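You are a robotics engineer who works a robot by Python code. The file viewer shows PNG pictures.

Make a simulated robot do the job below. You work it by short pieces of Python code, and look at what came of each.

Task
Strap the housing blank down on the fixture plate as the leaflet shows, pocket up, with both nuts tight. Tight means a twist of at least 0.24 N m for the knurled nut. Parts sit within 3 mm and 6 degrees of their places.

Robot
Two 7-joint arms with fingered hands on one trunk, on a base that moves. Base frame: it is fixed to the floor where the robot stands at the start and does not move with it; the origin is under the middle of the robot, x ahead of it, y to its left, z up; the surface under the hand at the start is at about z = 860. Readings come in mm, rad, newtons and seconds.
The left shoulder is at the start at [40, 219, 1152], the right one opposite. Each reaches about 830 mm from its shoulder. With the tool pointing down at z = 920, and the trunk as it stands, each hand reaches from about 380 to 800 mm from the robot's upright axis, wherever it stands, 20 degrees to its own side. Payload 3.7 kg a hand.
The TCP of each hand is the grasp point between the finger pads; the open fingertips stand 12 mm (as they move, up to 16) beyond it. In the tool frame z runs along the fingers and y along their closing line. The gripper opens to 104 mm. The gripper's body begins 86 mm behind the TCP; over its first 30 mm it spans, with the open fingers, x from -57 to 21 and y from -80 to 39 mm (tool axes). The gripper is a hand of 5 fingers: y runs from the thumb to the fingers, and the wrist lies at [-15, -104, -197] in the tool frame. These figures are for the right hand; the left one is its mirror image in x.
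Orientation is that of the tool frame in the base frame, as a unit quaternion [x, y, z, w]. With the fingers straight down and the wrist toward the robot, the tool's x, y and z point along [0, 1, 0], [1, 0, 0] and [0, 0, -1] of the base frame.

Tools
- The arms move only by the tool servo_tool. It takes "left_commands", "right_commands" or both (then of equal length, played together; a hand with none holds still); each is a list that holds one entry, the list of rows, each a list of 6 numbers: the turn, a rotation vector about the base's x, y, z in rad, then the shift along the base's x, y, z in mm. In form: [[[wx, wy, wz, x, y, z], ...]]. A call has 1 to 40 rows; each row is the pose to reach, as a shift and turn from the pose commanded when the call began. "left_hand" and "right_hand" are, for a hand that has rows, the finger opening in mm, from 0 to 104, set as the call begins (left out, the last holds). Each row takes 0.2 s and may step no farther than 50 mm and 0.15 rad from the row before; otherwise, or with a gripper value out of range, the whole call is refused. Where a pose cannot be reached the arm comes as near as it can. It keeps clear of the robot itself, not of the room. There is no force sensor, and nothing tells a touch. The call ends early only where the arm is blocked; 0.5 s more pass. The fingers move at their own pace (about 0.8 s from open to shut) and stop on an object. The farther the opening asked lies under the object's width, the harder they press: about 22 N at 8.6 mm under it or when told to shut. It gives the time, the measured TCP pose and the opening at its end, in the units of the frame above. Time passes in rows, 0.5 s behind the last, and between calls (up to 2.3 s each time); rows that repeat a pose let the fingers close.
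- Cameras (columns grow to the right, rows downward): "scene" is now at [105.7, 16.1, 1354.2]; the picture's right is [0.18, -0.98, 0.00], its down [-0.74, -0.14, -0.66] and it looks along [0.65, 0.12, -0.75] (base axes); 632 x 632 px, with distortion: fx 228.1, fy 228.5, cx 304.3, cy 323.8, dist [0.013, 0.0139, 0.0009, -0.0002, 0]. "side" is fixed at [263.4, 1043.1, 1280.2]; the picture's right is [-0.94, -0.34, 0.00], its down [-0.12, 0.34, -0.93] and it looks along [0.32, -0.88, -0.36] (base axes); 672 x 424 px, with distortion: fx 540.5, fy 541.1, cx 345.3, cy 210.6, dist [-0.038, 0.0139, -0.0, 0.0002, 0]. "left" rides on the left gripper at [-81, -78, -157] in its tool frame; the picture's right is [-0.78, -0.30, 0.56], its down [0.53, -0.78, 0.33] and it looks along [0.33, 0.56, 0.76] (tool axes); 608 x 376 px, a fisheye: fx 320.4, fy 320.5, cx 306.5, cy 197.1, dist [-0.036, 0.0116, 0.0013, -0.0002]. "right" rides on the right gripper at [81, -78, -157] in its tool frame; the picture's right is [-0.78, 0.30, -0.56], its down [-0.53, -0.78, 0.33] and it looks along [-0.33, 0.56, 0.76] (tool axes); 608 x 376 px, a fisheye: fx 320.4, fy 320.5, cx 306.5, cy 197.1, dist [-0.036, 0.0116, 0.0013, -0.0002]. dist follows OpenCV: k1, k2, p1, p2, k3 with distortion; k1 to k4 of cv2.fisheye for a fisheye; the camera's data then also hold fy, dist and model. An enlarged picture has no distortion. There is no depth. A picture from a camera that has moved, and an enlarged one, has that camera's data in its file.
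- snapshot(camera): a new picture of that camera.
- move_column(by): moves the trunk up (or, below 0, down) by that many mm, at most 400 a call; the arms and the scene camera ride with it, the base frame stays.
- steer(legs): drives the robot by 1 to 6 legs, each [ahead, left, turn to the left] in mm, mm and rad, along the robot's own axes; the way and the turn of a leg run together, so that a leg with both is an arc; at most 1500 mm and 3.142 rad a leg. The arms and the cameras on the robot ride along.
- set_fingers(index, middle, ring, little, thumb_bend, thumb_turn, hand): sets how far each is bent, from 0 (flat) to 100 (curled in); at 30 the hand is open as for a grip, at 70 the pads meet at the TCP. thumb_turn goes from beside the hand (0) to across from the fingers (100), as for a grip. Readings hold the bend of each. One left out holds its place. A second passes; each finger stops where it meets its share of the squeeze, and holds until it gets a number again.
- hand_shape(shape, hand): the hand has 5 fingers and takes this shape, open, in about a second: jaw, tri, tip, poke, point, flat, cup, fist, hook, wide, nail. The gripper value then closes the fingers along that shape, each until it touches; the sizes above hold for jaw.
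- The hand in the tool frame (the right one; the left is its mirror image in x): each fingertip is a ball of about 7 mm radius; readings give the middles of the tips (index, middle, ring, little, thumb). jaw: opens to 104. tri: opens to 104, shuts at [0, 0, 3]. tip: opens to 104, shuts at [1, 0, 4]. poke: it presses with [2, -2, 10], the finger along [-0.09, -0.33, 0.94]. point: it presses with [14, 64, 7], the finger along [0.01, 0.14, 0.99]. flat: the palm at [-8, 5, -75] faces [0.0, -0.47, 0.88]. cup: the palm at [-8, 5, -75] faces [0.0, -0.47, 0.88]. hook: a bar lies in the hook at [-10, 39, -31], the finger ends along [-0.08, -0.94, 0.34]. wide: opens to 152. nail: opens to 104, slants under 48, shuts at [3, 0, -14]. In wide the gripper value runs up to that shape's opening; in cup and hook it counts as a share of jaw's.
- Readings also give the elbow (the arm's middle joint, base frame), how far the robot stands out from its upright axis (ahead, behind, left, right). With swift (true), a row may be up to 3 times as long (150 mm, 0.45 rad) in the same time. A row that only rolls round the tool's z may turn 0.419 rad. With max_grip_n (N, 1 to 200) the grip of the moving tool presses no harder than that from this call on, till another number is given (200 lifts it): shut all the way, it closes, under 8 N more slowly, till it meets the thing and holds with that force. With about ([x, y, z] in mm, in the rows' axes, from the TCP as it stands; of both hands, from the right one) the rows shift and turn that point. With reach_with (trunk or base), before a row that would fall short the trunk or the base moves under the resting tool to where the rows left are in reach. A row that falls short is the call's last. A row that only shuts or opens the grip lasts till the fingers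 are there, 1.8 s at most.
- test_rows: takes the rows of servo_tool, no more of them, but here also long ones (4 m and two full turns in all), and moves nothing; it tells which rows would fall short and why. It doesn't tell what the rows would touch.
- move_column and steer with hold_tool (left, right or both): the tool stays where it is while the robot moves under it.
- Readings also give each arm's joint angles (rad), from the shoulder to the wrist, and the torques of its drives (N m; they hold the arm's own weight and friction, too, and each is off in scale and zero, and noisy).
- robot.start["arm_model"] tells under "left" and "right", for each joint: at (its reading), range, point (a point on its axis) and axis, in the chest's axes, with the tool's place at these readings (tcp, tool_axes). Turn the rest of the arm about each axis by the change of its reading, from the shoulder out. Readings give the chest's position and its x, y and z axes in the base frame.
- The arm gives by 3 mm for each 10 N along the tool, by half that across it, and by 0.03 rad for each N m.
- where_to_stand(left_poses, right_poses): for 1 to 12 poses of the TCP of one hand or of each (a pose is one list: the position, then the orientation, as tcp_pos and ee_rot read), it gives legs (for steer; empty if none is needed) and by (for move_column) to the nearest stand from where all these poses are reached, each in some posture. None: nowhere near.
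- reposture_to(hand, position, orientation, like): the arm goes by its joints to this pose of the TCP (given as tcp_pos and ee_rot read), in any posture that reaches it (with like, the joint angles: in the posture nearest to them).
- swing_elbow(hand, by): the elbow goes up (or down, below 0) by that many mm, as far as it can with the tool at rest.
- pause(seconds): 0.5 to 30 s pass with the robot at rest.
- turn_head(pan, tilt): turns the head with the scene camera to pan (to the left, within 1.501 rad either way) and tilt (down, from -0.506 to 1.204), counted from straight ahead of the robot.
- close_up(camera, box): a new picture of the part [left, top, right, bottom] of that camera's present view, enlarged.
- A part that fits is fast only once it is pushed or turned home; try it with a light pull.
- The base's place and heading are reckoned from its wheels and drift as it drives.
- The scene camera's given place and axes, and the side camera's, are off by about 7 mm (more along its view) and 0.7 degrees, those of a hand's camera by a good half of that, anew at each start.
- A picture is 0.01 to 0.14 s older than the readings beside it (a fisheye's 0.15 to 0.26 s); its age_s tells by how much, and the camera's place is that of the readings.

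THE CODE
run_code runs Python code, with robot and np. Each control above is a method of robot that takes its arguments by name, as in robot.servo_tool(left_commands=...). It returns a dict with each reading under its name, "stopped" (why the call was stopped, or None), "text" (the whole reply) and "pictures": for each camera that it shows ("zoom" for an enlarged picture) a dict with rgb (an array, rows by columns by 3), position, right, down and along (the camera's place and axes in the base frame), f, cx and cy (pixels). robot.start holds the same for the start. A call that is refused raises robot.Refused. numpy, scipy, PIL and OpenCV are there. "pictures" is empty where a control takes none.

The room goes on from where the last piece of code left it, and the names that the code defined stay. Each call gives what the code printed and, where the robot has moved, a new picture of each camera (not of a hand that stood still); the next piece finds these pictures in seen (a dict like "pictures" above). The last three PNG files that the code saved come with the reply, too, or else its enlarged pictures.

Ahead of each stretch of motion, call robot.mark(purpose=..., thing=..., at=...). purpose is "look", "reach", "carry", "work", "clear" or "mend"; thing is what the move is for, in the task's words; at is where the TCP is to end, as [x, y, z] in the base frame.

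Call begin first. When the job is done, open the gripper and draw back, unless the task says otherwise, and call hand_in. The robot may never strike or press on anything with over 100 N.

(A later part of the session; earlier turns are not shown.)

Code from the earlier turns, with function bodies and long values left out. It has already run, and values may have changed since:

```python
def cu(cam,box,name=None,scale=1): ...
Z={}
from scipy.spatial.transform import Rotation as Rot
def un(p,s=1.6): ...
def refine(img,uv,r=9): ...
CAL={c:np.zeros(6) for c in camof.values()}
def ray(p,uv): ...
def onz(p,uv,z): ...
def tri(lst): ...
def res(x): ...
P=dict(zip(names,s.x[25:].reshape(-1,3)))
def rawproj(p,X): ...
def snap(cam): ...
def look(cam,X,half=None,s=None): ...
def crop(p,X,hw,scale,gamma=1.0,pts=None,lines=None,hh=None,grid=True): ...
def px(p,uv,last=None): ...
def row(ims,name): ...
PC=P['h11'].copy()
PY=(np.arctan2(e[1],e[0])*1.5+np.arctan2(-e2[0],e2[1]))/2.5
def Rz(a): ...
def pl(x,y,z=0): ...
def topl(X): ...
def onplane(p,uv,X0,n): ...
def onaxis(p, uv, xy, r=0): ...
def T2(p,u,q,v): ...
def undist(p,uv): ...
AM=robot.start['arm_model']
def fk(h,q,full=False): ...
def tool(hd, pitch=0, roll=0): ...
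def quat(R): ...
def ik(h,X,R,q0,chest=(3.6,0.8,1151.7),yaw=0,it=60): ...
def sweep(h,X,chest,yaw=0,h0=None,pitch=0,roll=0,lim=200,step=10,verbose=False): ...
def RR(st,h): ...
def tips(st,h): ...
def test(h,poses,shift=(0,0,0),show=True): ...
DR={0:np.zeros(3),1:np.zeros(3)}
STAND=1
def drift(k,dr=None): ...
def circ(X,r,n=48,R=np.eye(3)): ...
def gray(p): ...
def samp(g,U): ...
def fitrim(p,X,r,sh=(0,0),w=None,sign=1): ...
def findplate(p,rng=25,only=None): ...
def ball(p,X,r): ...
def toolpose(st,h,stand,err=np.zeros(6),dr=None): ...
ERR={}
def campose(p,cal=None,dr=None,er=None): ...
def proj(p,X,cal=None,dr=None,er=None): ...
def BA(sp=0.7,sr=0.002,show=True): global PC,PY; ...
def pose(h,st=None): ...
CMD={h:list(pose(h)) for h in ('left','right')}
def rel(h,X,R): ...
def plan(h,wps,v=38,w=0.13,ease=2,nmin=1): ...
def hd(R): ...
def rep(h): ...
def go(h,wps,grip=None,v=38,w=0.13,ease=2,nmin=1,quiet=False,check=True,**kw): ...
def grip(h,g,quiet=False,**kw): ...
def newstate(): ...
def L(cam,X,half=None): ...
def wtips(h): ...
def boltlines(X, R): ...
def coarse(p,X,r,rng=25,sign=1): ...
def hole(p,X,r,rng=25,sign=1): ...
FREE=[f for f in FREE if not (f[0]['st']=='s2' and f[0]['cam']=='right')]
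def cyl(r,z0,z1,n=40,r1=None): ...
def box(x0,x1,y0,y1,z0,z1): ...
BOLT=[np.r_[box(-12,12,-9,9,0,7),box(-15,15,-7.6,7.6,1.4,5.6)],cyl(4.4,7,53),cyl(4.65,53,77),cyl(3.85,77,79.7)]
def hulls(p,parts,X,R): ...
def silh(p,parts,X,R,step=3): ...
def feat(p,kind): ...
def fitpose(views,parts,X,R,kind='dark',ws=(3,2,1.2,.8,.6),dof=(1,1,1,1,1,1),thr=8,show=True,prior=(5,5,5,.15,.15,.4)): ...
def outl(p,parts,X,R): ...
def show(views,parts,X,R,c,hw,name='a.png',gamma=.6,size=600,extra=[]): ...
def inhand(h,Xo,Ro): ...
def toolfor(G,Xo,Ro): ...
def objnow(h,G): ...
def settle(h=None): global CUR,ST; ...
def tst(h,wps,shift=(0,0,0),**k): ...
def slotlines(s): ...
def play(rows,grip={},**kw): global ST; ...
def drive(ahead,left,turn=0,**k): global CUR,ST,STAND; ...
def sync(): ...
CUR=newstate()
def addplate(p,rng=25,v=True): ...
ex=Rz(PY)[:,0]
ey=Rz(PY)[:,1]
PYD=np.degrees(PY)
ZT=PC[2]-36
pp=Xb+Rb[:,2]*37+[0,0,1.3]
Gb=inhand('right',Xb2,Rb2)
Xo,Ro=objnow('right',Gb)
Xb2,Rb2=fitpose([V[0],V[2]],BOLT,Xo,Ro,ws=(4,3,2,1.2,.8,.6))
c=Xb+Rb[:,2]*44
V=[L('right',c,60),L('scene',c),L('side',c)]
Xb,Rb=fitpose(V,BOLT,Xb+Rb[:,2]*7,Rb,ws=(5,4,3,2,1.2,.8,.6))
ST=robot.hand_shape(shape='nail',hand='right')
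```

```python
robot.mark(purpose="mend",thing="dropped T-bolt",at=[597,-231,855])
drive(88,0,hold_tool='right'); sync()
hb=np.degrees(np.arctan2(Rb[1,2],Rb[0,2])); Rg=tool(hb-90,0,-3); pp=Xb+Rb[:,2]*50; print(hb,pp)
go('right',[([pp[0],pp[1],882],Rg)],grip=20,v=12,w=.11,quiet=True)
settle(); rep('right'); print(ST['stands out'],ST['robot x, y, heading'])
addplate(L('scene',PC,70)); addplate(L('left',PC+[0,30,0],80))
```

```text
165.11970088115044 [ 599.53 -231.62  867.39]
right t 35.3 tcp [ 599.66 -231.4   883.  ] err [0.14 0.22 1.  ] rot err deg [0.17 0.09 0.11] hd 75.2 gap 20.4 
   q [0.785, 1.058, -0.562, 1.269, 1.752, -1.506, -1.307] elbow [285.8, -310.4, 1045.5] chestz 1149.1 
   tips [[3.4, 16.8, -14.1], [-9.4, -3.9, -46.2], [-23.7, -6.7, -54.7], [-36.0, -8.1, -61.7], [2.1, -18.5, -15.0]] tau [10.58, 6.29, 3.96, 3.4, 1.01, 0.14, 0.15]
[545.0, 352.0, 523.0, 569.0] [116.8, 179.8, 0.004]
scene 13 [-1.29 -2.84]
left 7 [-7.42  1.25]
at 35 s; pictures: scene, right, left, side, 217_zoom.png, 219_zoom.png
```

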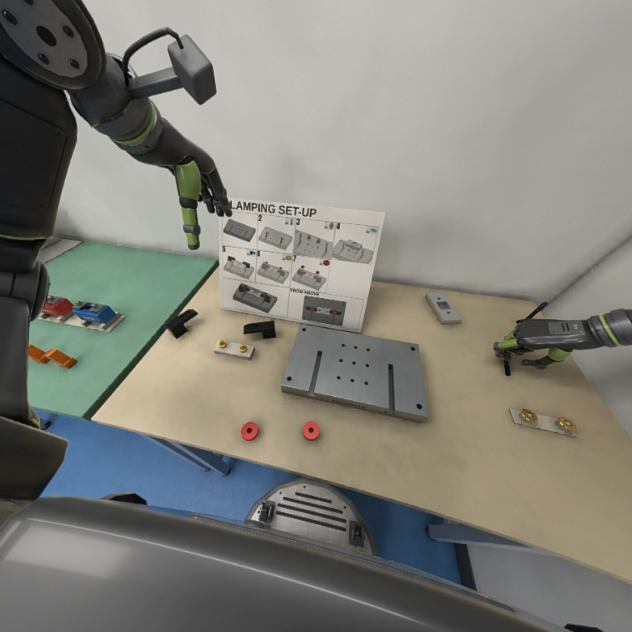

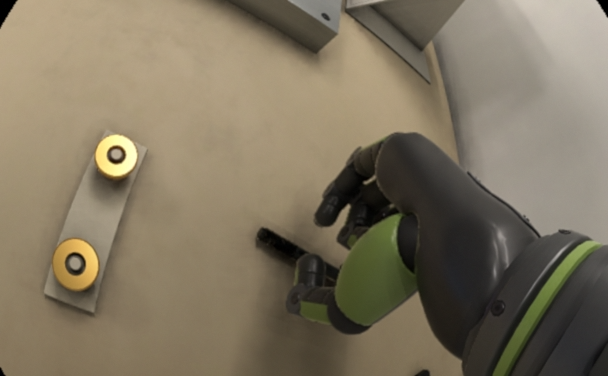

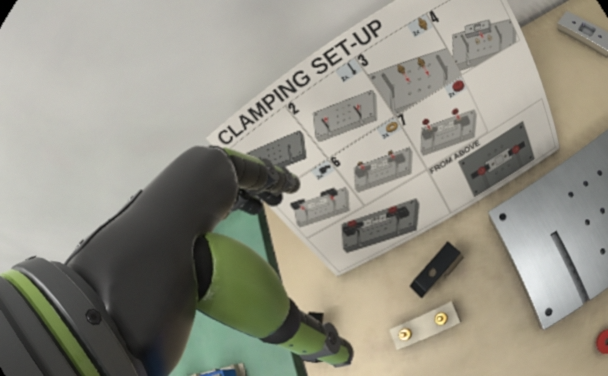

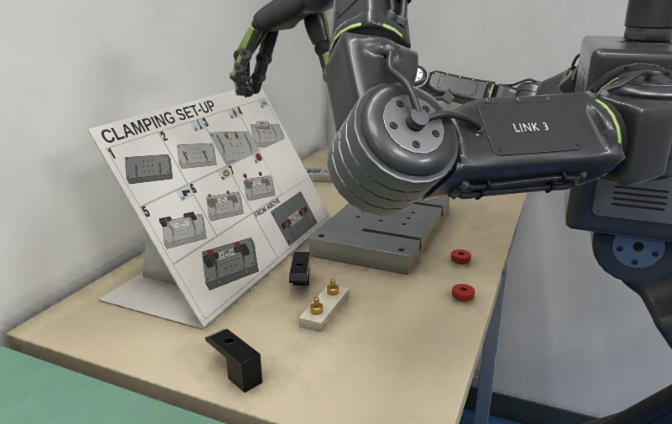

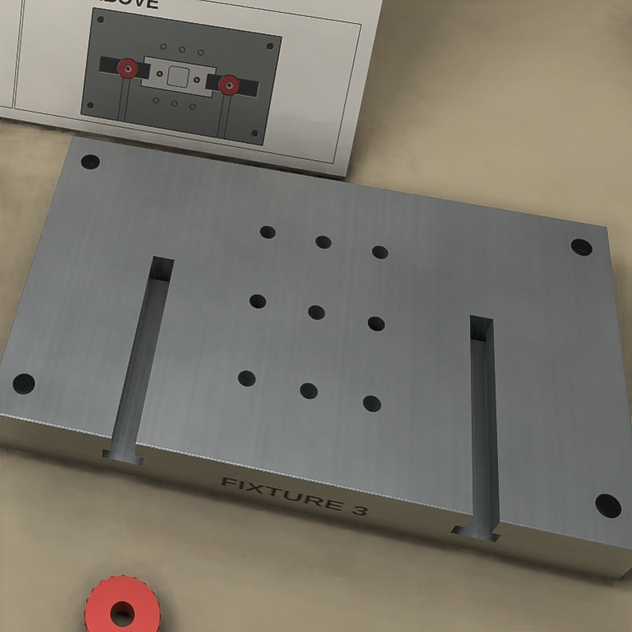

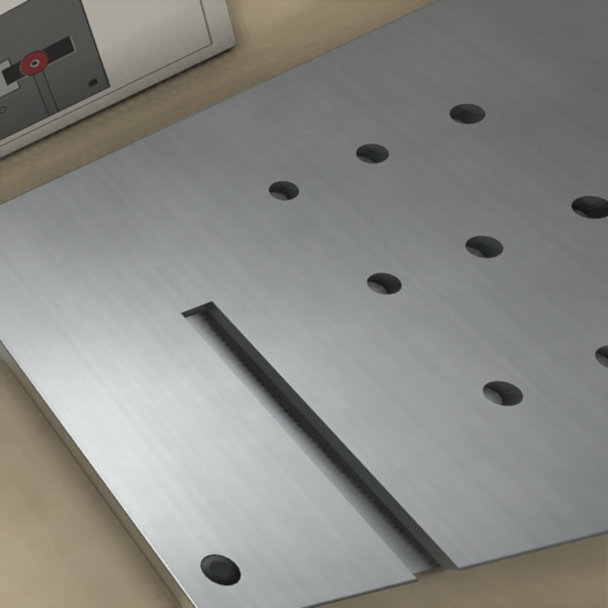

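```python
def upd():
    global ex,ey,PYD,ZT
    ex=Rz(PY)[:,0]; ey=Rz(PY)[:,1]; PYD=np.degrees(PY); ZT=PC[2]-36
K=L('right',P['w1']*.5+P['w2']*.5,90)
for n in ('w1','w2'):
    u,e,m,dr=hole(K,P[n],5.6,25); print(n,u-proj(K,P[n]),e,m,dr)
def rereg():
    # refit; keep the commanded poses in the robot's own frame
    D0,t0=drift(STAND); BA(show=False); upd(); D1,t1=drift(STAND)
    for h in CMD: CMD[h]=[D1@(D0.T@(CMD[h][0]-t0))+t1,D1@D0.T@CMD[h][1]]
    print('PC',PC,PYD,'drift',DR[STAND]*[1,1,57.3])
rereg()
for n in ('w1','w2'):
    u,e,m,dr=hole(K,P[n],5.6,25); print(n,u-proj(K,P[n]),e,m,dr)
c=pp+[0,0,15]; V=[L('right',c,65),L('scene',c)]
Xb,Rb=fitpose(V,BOLT,Xb,Rb,dof=(1,1,0,0,0,1),ws=(2,1.2,.8,.6)); T=wtips('right')[[0,4]]; pp=Xb+Rb[:,2]*50
ims=[]
for p in V:
    o,Rc=campose(p); h=int(45*p['f']/((c-o)@Rc[:,2])); ims.append(crop(p,c,h,420/h,.6,lines=outl(p,BOLT,Xb,Rb)+[ball(p,t,7.3) for t in T]))
row(ims,'a.png'); print(T,T.mean(0)-pp)
```

```text
w1 [15.45  1.1 ] 0.15258589544379686 87.42057265347022 -0.21606707387585736
w2 [22.17 -1.39] 0.23880740197063793 61.32151973059518 -0.1901661140543771
PC [517.12 130.71 896.37] -2.3705058986786143 drift [-1.28 -2.94 -0.05]
w1 [5.72 1.09] 0.04774898069878933 87.45695708355217 -0.1369479180711565
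w2 [8.08 1.14] 0.0829583167500664 61.151005853214194 -0.1042939426470045
fit [ 648.   -244.45  869.87] tilt [-55.55  13.76] hd -103.9 [('right', 89, 272, 0.24), ('scene', 132, 261, 0.14)]
[[ 598.07 -215.27  896.95]
 [ 590.21 -249.71  897.83]] [-5.39 -0.05 30.  ]
at 35 s; pictures: a.png
```

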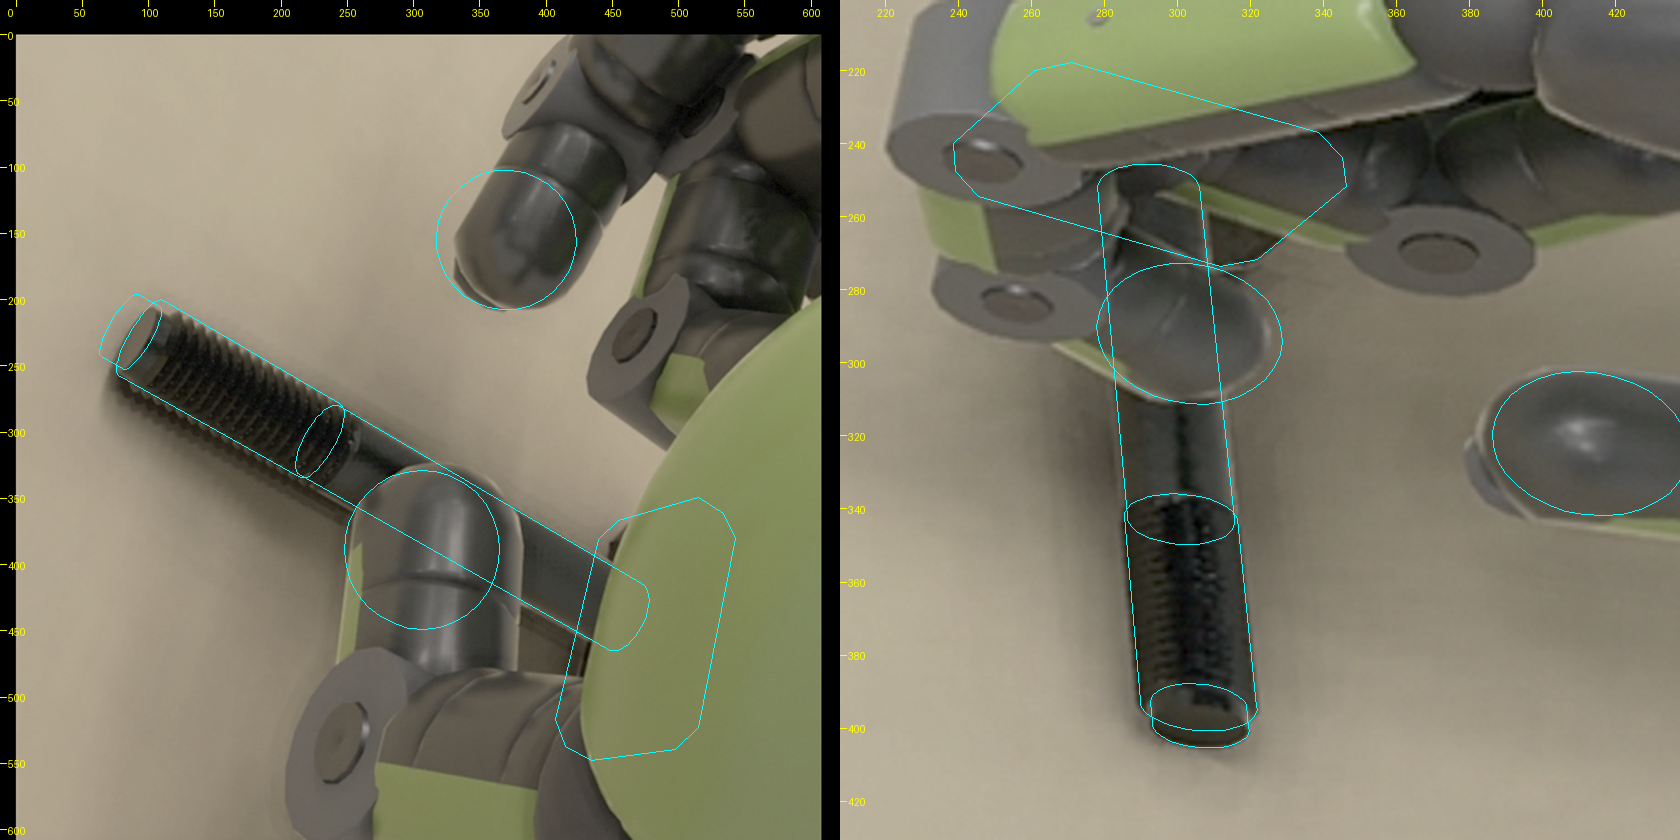

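```python
P['W1']=P['w1'].copy();P['W2']=P['w2'].copy()
for p in [K,L('scene',P['w1']*.5+P['w2']*.5),Z['r_right'],Z['sc_right']]:
    for n in ('W1','W2'):
        u,e,m,dr=hole(p,P[n],5.5,14); print(p['cam'],n,(u-proj(p,P[n])).round(1),round(e,2),round(dr,2))
        if e<.3: FREE.append((p,n,u))
rereg(); print(CAL['right'][:3],np.degrees(CAL['right'][3:]),ERR[(CUR,'right')][:3],P['W1'],P['W2'])
Xb,Rb=fitpose(V,BOLT,Xb,Rb,dof=(1,1,0,0,0,1),ws=(2,1.2,.8,.6)); T=wtips('right')[[0,4]]; pp=Xb+Rb[:,2]*51
d=pp-T.mean(0); print(d); d[2]=ZT+7.8-T[:,2].mean()
go('right',[(CMD['right'][0]+d*[1,1,.5],None),(CMD['right'][0]+d,None)],v=9,ease=1)
grip('right',0,max_grip_n=5)
go('right',[(CMD['right'][0]+[0,0,16],None)],v=8,ease=0,quiet=True)
settle(); rep('right')
c=pp+[0,0,12]; V=[L('right',c,75),L('scene',c)]
show(V,BOLT,Xb,Rb,c,55,size=840)
```

```text
right W1 [5.7 1.1] 0.04 -0.04
right W2 [8.1 1.1] 0.04 -0.01
scene W1 [ 11.1 -11.9] 1.36 -0.42
scene W2 [-0.5 -0.8] 0.07 0.04
right W1 [-0.5  0.1] 0.07 0.05
right W2 [-0.1 -0.2] 0.07 0.03
scene W1 [-0.3  0.2] 0.06 0.02
scene W2 [-0.1 -0.3] 0.05 0.02
PC [517.13 130.73 896.39] -2.3561874254386983 drift [-1.69 -2.93 -0.08]
[-1.6   3.92 -8.47] [-0.22 -0.13  0.19] [-0.47 -0.01 -0.09] [ 472.81 -217.83  880.27] [ 470.29 -277.96  880.16]
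fit [ 648.27 -244.77  869.87] tilt [-55.51  13.9 ] hd -104.1 [('right', 107, 272, 0.36), ('scene', 136, 260, 0.21)]
[  5.78   0.15 -29.95]
right t 36.5 tcp [ 603.54 -231.58  853.6 ] err [0.76 1.06 0.71] rot err deg [0.17 0.09 0.22] hd 75.2 gap 20.4 
   q [0.757, 1.018, -0.572, 1.215, 1.73, -1.468, -1.36] elbow [290.1, -303.4, 1034.5] chestz 1149.1 
   tips [[3.4, 16.8, -14.1], [-9.4, -3.9, -46.2], [-23.7, -6.7, -54.7], [-36.0, -8.1, -61.7], [2.1, -18.5, -15.0]] tau [11.31, 5.26, 3.18, 3.13, 0.78, -0.09, 0.04]
right t 38.0 tcp [ 603.54 -231.68  853.6 ] err [0.76 0.96 0.71] rot err deg [0.17 0.09 0.11] hd 75.1 gap 6.0 
   q [0.757, 1.018, -0.572, 1.215, 1.73, -1.47, -1.36] elbow [290.1, -303.4, 1034.5] chestz 1149.1 
   tips [[3.9, 7.7, -14.3], [-7.4, -3.8, -52.7], [-25.5, -7.3, -60.1], [-35.9, -8.1, -65.1], [3.2, -11.6, -16.4]] tau [10.83, 6.18, 3.47, 3.71, 1.03, -0.07, 0.17]
right t 39.3 tcp [ 603.84 -232.18  869.1 ] err [1.06 0.46 0.21] rot err deg [0.17 0.09 0.11] hd 75.1 gap 5.0 
   q [0.778, 1.031, -0.564, 1.236, 1.733, -1.494, -1.332] elbow [288.5, -307.7, 1038.0] chestz 1149.1 
   tips [[3.9, 7.7, -14.3], [-7.9, -2.7, -56.8], [-25.1, -6.1, -63.3], [-37.0, -5.9, -69.5], [1.7, -12.3, -15.3]] tau [11.48, 5.54, 3.34, 3.57, 1.08, 0.03, 0.18]
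at 39 s; pictures: scene, right, side, a.png
```

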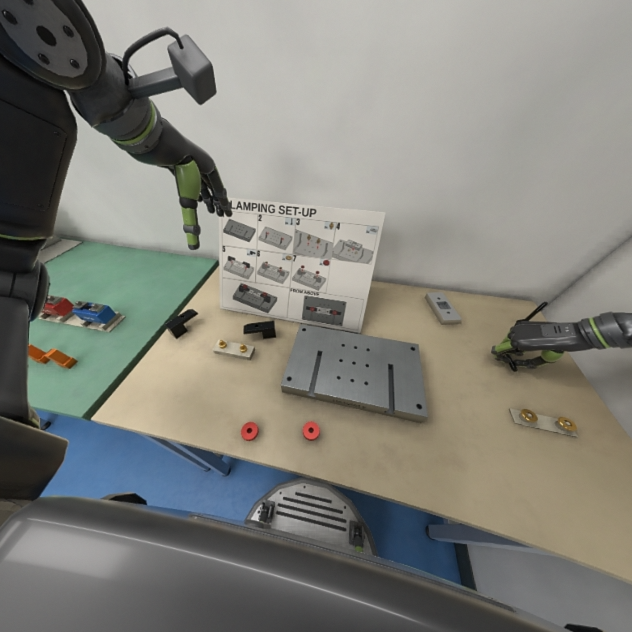

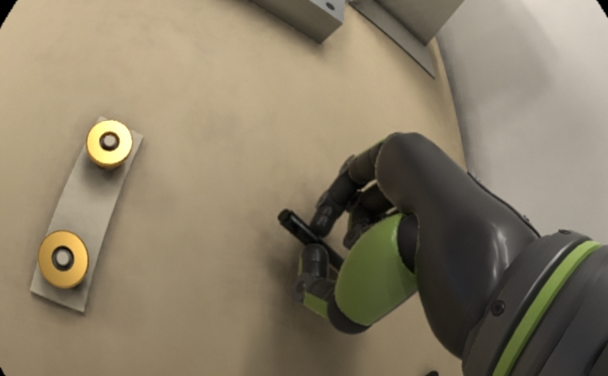

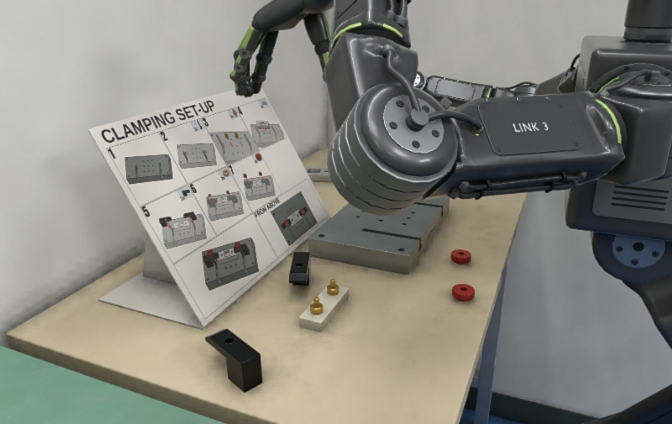

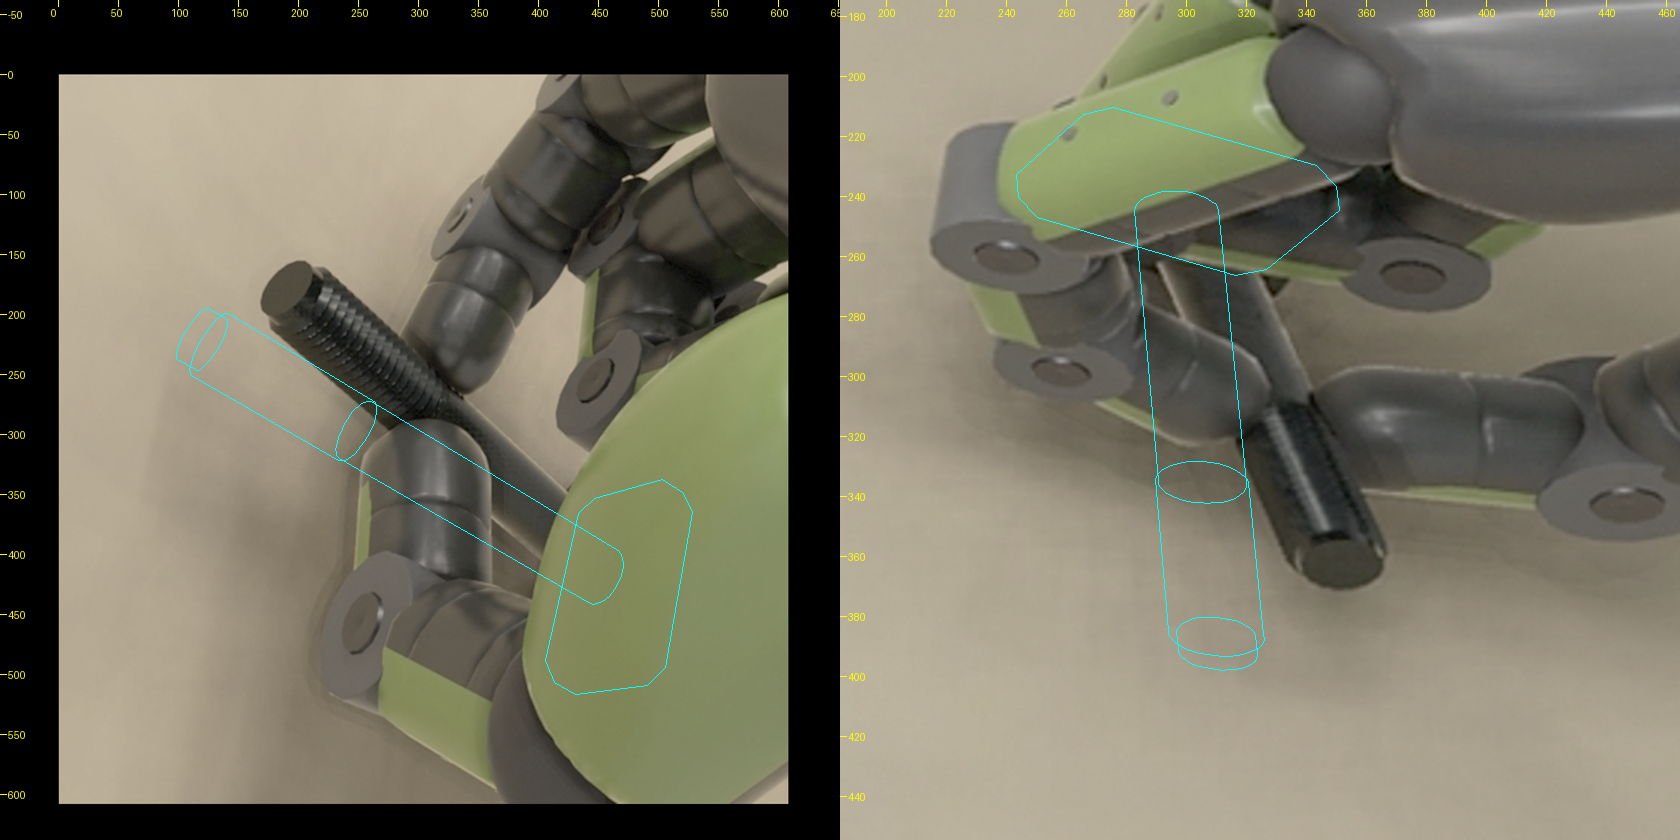

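```python
zh=Rb[:,2]*[1,1,0]; zh/=np.linalg.norm(zh); ax=np.cross(zh,[0,0,1]); th=np.radians(18.5)
E=Xb+Rb@[0,-9,0]; Rr=Rot.from_rotvec(ax*th).as_matrix(); X1=E+Rr@(Xb-E)+zh*(-1)+[0,0,0]; R1=Rr@Rb
X1,R1=fitpose(V,BOLT,X1,R1,ws=(4,3,2,1.2,.8,.6),thr=5); print(R1,np.degrees(np.arcsin(R1[2,2])),'edge',X1+R1@[0,-9,0],E)
T=wtips('right')[[0,4]]; print('pinch in bolt',R1.T@(T.mean(0)-X1))
show(V,BOLT,X1,R1,c,55,size=840)
```

```text
fit [ 648.85 -242.42  865.56] tilt [-53.02   8.34] hd -100.3 [('right', 86, 233, 0.09), ('scene', 53, 234, 0.25)]
[[-0.18  0.33 -0.93]
 [-0.98 -0.12  0.15]
 [-0.06  0.93  0.35]] 20.489630736583905 edge [ 645.83 -241.33  857.15] [ 648.67 -244.99  860.88]
pinch in bolt [-1.13 -0.49 53.02]
at 39 s; pictures: a.png
```

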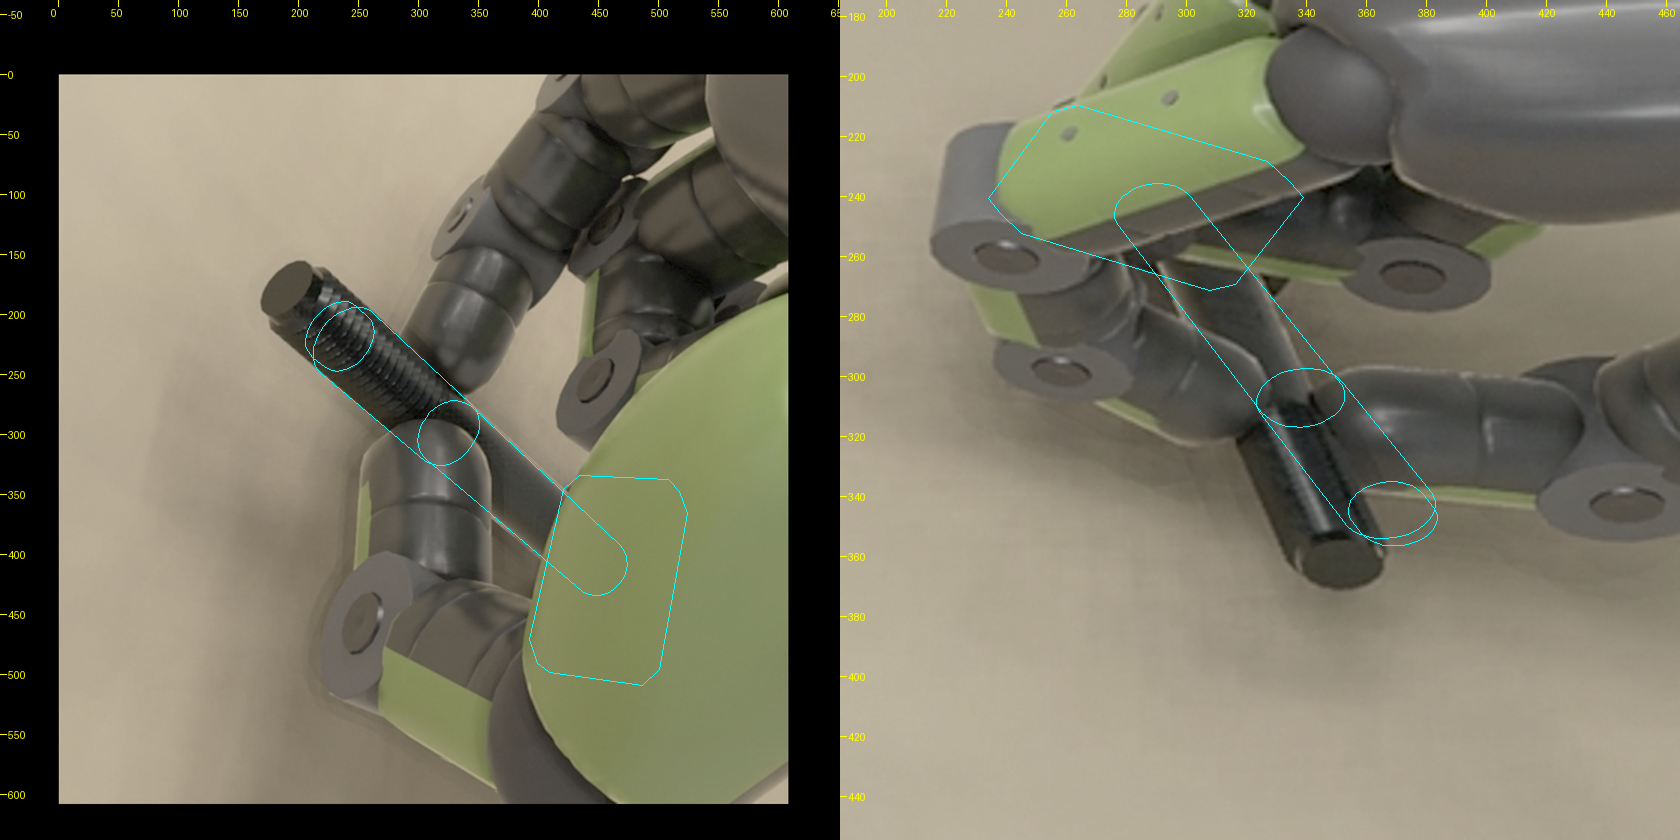

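```python
def axisfit(obs,tip):
    # obs: [(pic,uv on axis)], returns unit direction from tip downward
    N=[]
    for p,u in obs:
        o,d=ray(p,u); n=np.cross(d,tip-o); N.append(n/np.linalg.norm(n))
    v=np.linalg.svd(np.array(N))[2][-1]; return v if v[2]>0 else -v
tip=tri([(V[0],px(V[0],(288,290))),(V[1],px(V[1],(502,564)))]); a=axisfit([(V[0],px(V[0],(540,510))),(V[1],px(V[1],(375,290)))],tip)
print(tip,a,np.degrees(np.arcsin(a[2])),tip-79.7*a)
xb=np.cross([0,0,1],a);xb/=np.linalg.norm(xb); R1=np.c_[xb,np.cross(a,xb),a]; X1=tip-79.7*a
print('edge',X1+R1@[0,-9,0],E,'pinch in bolt',R1.T@(T.mean(0)-X1))
show(V,BOLT,X1,R1,c,55,size=700)
```

```text
[ 570.85 -225.77  888.83] [-0.94  0.22  0.24] 14.00735215288643 [ 646.16 -243.32  869.54]
edge [ 644.04 -242.83  860.8 ] [ 648.67 -244.99  860.88] pinch in bolt [ 0.98  2.31 49.39]
at 39 s; pictures: a.png
```

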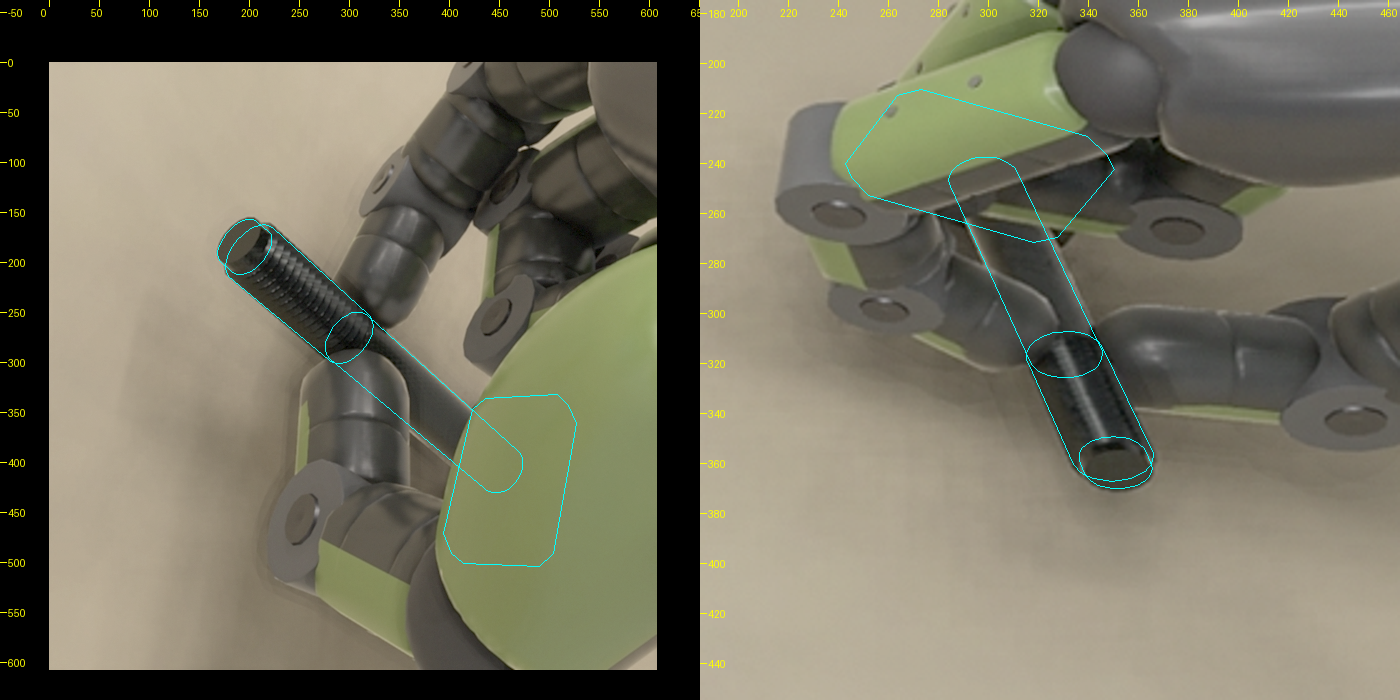

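```python
E=X1+R1@[0,-9,0]; zh=a*[1,1,0]; zh/=np.linalg.norm(zh); ax=np.cross(zh,[0,0,1]); pin=T.mean(0)
X0,R0=CMD['right']; off=R0.T@(pin-X0); rows=[]
ths=np.array([5,13,23,33,43,53,62,69,74,76])
for t in ths:
    f=t/76; Q=E+Rot.from_rotvec(ax*np.radians(t)).as_matrix()@(pin-E)+zh*1.8*f+[0,0,.3*f]; R=Rot.from_rotvec(ax*np.radians(10*f)).as_matrix()@R0
    rows.append((Q-R@off,R))
print(robot.test_rows(right_commands=[[rel('right',X,R) for X,R in rows]])['text'])
play({'right':rows}); settle(); rep('right')
c=E+[8,-2,40]; V=[L('right',c,75),L('scene',c)]
Rr=Rot.from_rotvec(ax*np.radians(76)).as_matrix(); X2=E+Rr@(X1-E); R2=Rr@R1
show(V,BOLT,X2,R2,c,55,size=800)
```

```text
every row is in reach
right fingertips at the last pose, as now bent (base frame): [[655.0, -233.0, 910.0], [669.0, -248.0, 951.0], [685.0, -255.0, 956.0], [698.0, -258.0, 960.0], [652.0, -253.0, 911.0]]
right t 42.3 tcp [ 655.52 -243.65  894.7 ] err [ 2.02  0.81 -0.7 ] rot err deg [-0.13 -0.2   0.31] hd 75.3 gap 4.9 
   q [1.225, 0.733, -0.71, 0.55, 1.553, -1.768, -1.501] elbow [392.0, -243.8, 1082.5] chestz 1149.4 
   tips [[3.9, 7.7, -14.3], [-7.9, -2.7, -56.8], [-25.1, -6.1, -63.3], [-37.0, -5.9, -69.5], [1.7, -12.3, -15.3]] tau [14.33, 2.64, 1.72, 4.86, 1.17, -0.49, 0.21]
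at 42 s; pictures: scene, right, side, a.png
```

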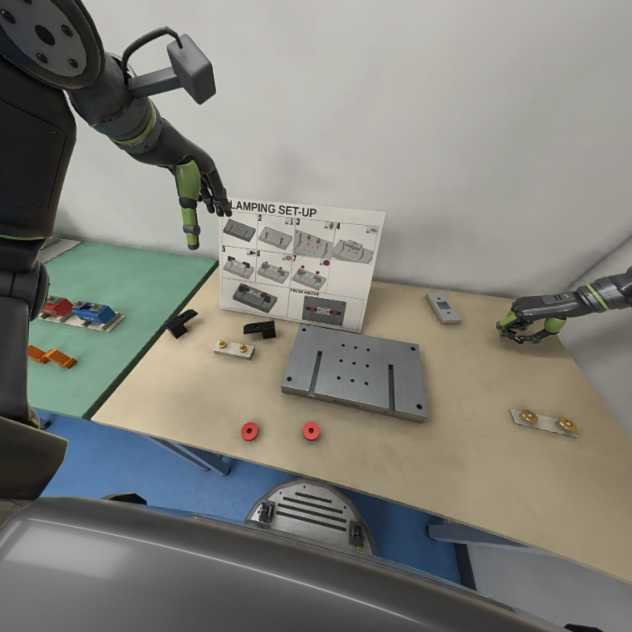

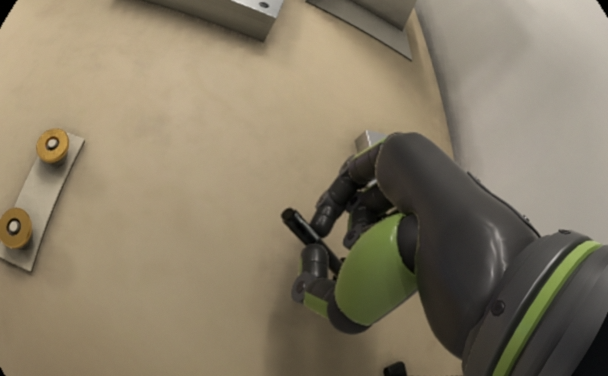

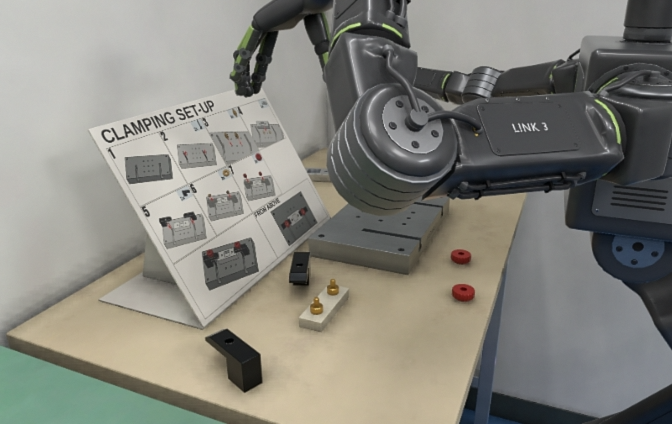

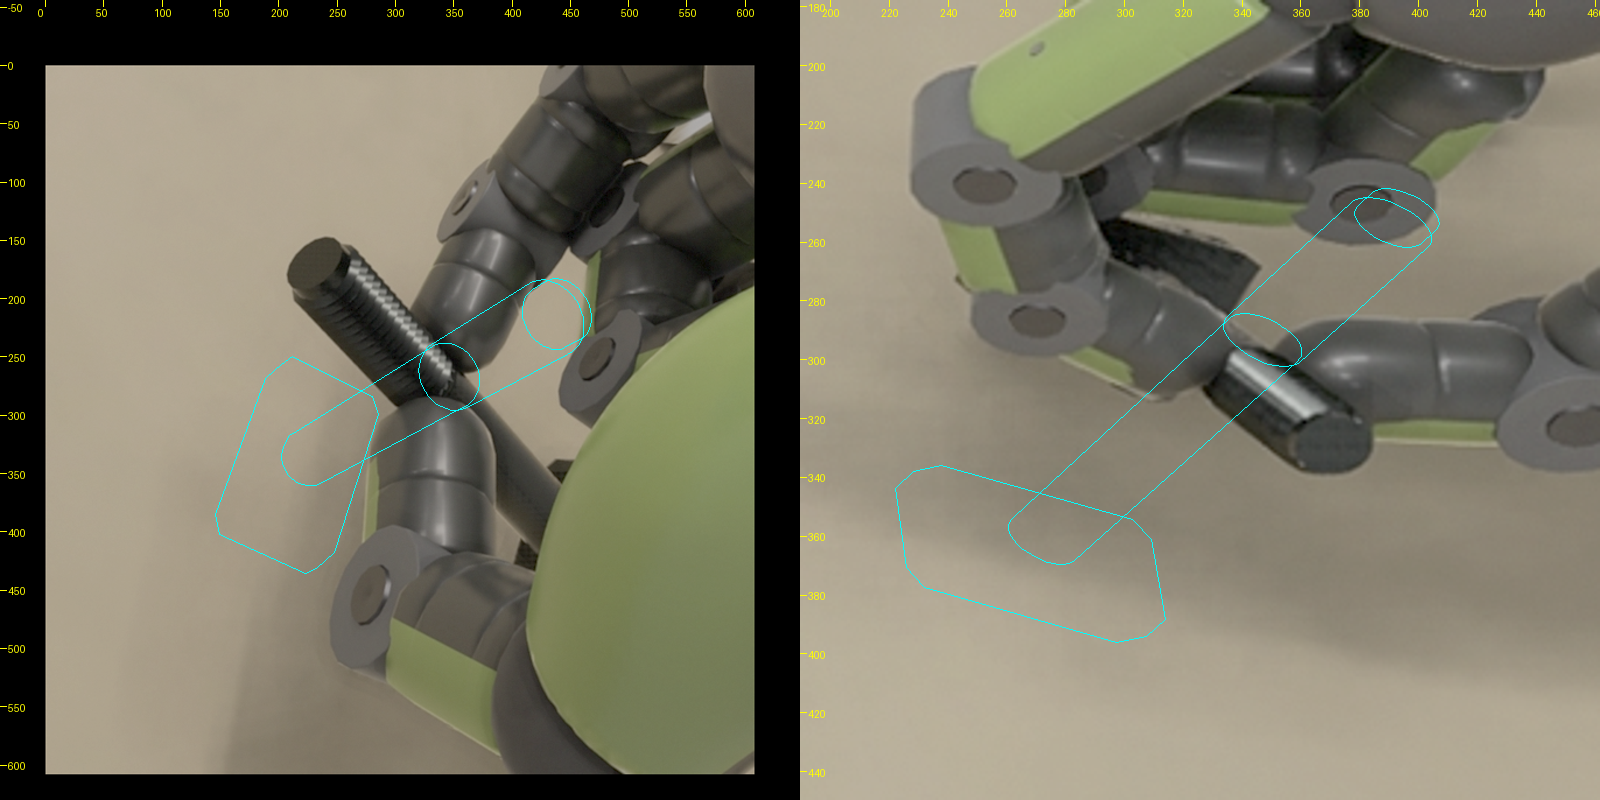

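```python
def predict(h,rows,q=None,chest=None,show=True):
    q=np.array(ST[h+'_joint angles'] if q is None else q,float); ch=np.array(ST['chest position'] if chest is None else chest,float); q3=q[2]
    lo,hi=np.array(AM[h]['range']).T; out=[]
    for X,R in rows:
        for k in range(12):
            x,Q,pts,axs=fk(h,q,True); e=np.r_[(X-ch-x)/300,Rot.from_matrix(R@Q.T).as_rotvec(),(q3-q[2])*.25]
            J=np.r_[np.cross(axs,x-pts).T/300,axs.T,[[0,0,.25,0,0,0,0]]]; W=np.r_[np.ones(6)*5,1]
            dq=np.linalg.solve((J.T*W**2)@J+1e-2*np.eye(7),(J.T*W**2)@e); q=np.clip(q+dq*min(1,.3/max(np.abs(dq).max(),1e-9)),lo,hi)
            if np.abs(dq).max()<2e-3: break
        out.append((q.copy(),pts[3]+ch,pts[5]+ch,np.linalg.norm(e[:3])*300))
    if show:
        for i in sorted(set(list(range(0,len(out),max(1,len(out)//6)))+[len(out)-1])): print(i,'q',out[i][0],'elbow',out[i][1].round(),'wrist',out[i][2].round(),'e %.1f'%out[i][3])
    return out
tip=tri([(V[0],px(V[0],(318,262))),(V[1],px(V[1],(530,445)))]); a=axisfit([(V[0],px(V[0],(545,512))),(V[1],px(V[1],(440,365)))],tip)
xb=np.cross([0,0,1],a);xb/=np.linalg.norm(xb); R1=np.c_[xb,np.cross(a,xb),a]; X1=tip-79.7*a; Gb=inhand('right',X1,R1); T=wtips('right')[[0,4]]
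print(np.degrees(np.arcsin(a[2])),'axis in tool',Gb[1][:,2],'pinch in bolt',R1.T@(T.mean(0)-X1))
for hh in (0,20):
    Xt,Rt=toolfor(Gb,pl(-25,-127,14),Rz(np.radians(hh+180))); print(Xt,hd(Rt),Rt[:,2])
    wps=[([630,-215,950],Rot.from_rotvec(Rot.from_matrix(Rt@CMD['right'][1].T).as_rotvec()*.2).as_matrix()@CMD['right'][1]),(Xt+[10,-20,25],Rt),(Xt,Rt)]
    tst('right',wps); predict('right',plan('right',wps))
```

```text
27.9558234899696 axis in tool [ 0.93  0.01 -0.36] pinch in bolt [-0.13  1.81 50.93]
[489.28  15.87 953.38] 0.8897241536695144 [-0.01  0.93 -0.36]
16 every row is in reach
0 q [ 1.23  0.74 -0.71  0.55  1.57 -1.78 -1.46] elbow [ 390. -246. 1083.] wrist [ 662. -356. 1096.] e 0.0
2 q [ 1.19  0.83 -0.71  0.73  1.76 -1.78 -1.16] elbow [ 369. -268. 1082.] wrist [ 645. -361. 1119.] e 0.0
4 q [ 1.06  0.96 -0.71  0.98  1.99 -1.64 -0.84] elbow [ 331. -295. 1069.] wrist [ 615. -356. 1112.] e 0.0
6 q [ 0.89  1.11 -0.71  1.26  2.2  -1.4  -0.58] elbow [ 284. -321. 1066.] wrist [ 575. -338. 1097.] e 0.0
8 q [ 0.71  1.27 -0.71  1.55  2.38 -1.09 -0.39] elbow [ 236. -341. 1079.] wrist [ 528. -309. 1079.] e 0.0
10 q [ 0.52  1.42 -0.71  1.83  2.55 -0.74 -0.29] elbow [ 199. -354. 1105.] wrist [ 477. -269. 1061.] e 0.0
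12 q [ 0.35  1.53 -0.71  2.09  2.79 -0.38 -0.32] elbow [ 179. -359. 1129.] wrist [ 424. -222. 1043.] e 0.0
14 q [ 0.21  1.5  -0.69  2.24  2.86 -0.14 -0.52] elbow [ 178. -358. 1119.] wrist [ 391. -182. 1019.] e 10.6
15 q [ 0.18  1.47 -0.68  2.24  2.86 -0.12 -0.53] elbow [ 179. -356. 1108.] wrist [ 388. -175. 1009.] e 7.7
[485.37  16.01 953.38] 20.889724153669516 [-0.33  0.87 -0.36]
14 every row is in reach
0 q [ 1.24  0.73 -0.71  0.54  1.57 -1.79 -1.46] elbow [ 392. -245. 1084.] wrist [ 663. -355. 1097.] e 0.1
2 q [ 1.22  0.8  -0.71  0.69  1.73 -1.84 -1.15] elbow [ 377. -261. 1086.] wrist [ 652. -356. 1123.] e 0.0
4 q [ 1.08  0.92 -0.71  0.95  1.98 -1.73 -0.81] elbow [ 342. -286. 1068.] wrist [ 626. -344. 1112.] e 0.0
6 q [ 0.91  1.06 -0.71  1.26  2.2  -1.51 -0.51] elbow [ 297. -312. 1059.] wrist [ 588. -318. 1094.] e 0.0
8 q [ 0.72  1.19 -0.71  1.56  2.38 -1.21 -0.3 ] elbow [ 252. -332. 1063.] wrist [ 541. -282. 1072.] e 0.0
10 q [ 0.54  1.31 -0.71  1.83  2.52 -0.89 -0.17] elbow [ 218. -345. 1076.] wrist [ 491. -241. 1048.] e 0.0
12 q [ 0.41  1.32 -0.71  1.99  2.55 -0.67 -0.14] elbow [ 206. -346. 1072.] wrist [ 458. -205. 1019.] e 0.0
13 q [ 0.38  1.3  -0.71  1.99  2.53 -0.65 -0.14] elbow [ 206. -344. 1065.] wrist [ 455. -198. 1009.] e 0.0
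at 42 s; pictures: scene, side
```

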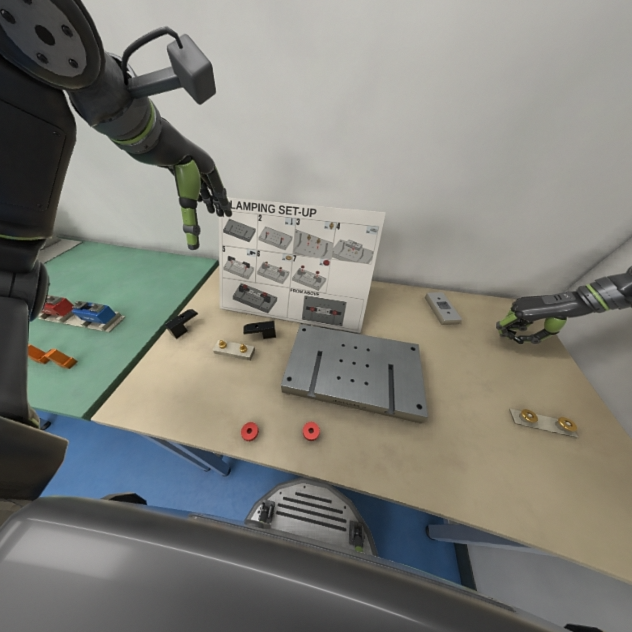

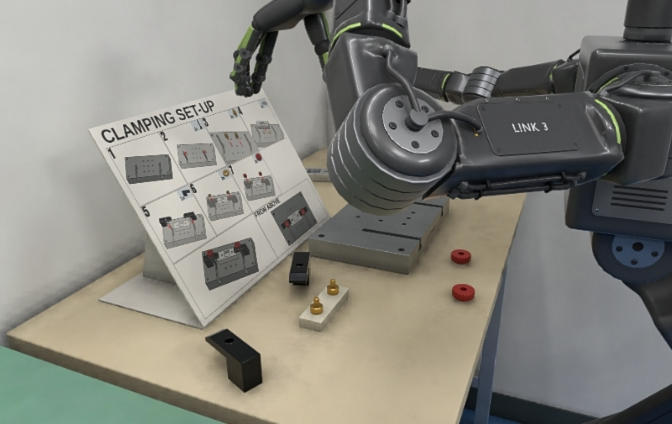

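```python
for xx,hh in ((35,30),(40,45),(35,60)):
    Xt,Rt=toolfor(Gb,pl(xx,-127,14),Rz(np.radians(hh+180))); print(Xt,hd(Rt),Rt[:,2])
    wps=[([635,-205,950],Rot.from_rotvec(Rot.from_matrix(Rt@CMD['right'][1].T).as_rotvec()*.15).as_matrix()@CMD['right'][1]),(Xt+[8,-20,22],Rt),(Xt,Rt)]
    tst('right',wps); o=predict('right',plan('right',wps),show=False); print(o[-1][0],o[-1][1],min(a[1][1] for a in o),max(a[3] for a in o))
```

```text
[543.41  13.1  953.38] 30.889724153669533 [-0.47  0.8  -0.36]
14 every row is in reach
[ 0.62  1.   -0.71  1.62  2.35 -1.05 -0.05] [ 274.04 -302.74 1011.8 ] -307.13370743952544 0.1727051719085157
[545.75  11.63 953.38] 45.88972415366952 [-0.67  0.65 -0.36]
13 every row is in reach
[ 0.76  0.82 -0.71  1.37  2.29 -1.42 -0.11] [ 323.31 -264.51  996.89] -268.6648176326216 0.15714338172061734
[538.52   9.93 953.38] 60.8897241536695 [-0.81  0.46 -0.36]
12 every row is in reach
[ 0.87  0.65 -0.71  1.15  2.22 -1.74 -0.19] [ 363.97 -225.05  994.69] -245.04786395467687 0.15716453287949927
at 42 s; pictures: scene, side
```

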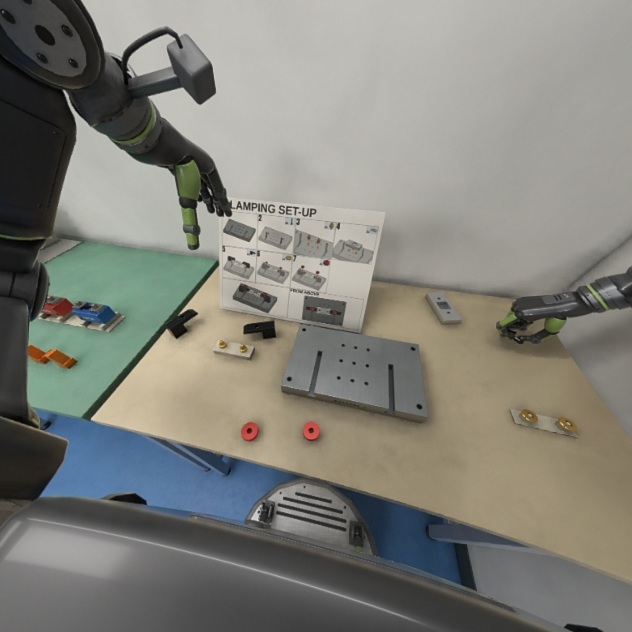

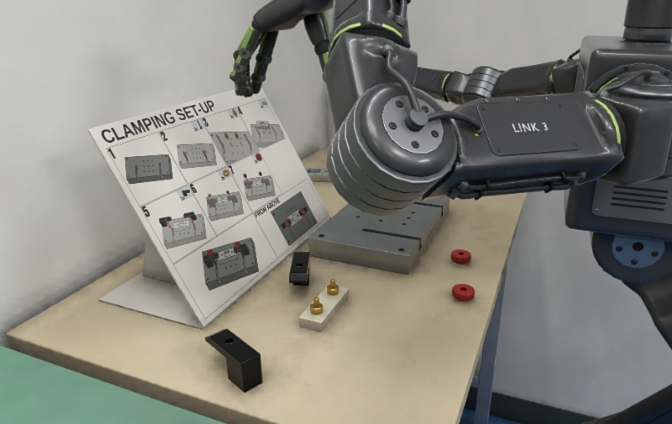

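```python
Xt,Rt=toolfor(Gb,pl(30,-126,14),Rz(np.radians(36+180)))
robot.mark(purpose="mend",thing="dropped T-bolt",at=Xt.tolist())
wps=[([635,-205,950],Rot.from_rotvec(Rot.from_matrix(Rt@CMD['right'][1].T).as_rotvec()*.15).as_matrix()@CMD['right'][1]),(Xt+[8,-20,22],Rt),(Xt,Rt)]
go('right',wps,v=28,w=.11,quiet=True); settle(); rep('right'); print(ST['stands out'])
Xo,Ro=objnow('right',Gb); c=Xo+Ro[:,2]*38; V=[L('right',c,80),L('scene',c),L('side',c)]
show(V,BOLT,Xo,Ro,c,55)
```

```text
right t 46.5 tcp [536.69  14.82 954.1 ] err [-0.66  0.93  0.72] rot err deg [ 0.12 -0.12  0.16] hd 37.0 gap 4.6 
   q [0.545, 0.829, -0.456, 1.562, 2.159, -1.302, 0.035] elbow [286.4, -268.9, 970.6] chestz 1148.6 
   tips [[4.3, 8.3, -13.0], [-7.9, -2.7, -56.8], [-24.8, -5.2, -64.1], [-37.0, -5.9, -69.5], [3.0, -11.8, -15.8]] tau [11.1, 4.38, 3.6, 4.49, 1.68, 0.14, 0.13]
[529.0, 353.0, 523.0, 522.0]
at 46 s; pictures: scene, right, side, a.png
```

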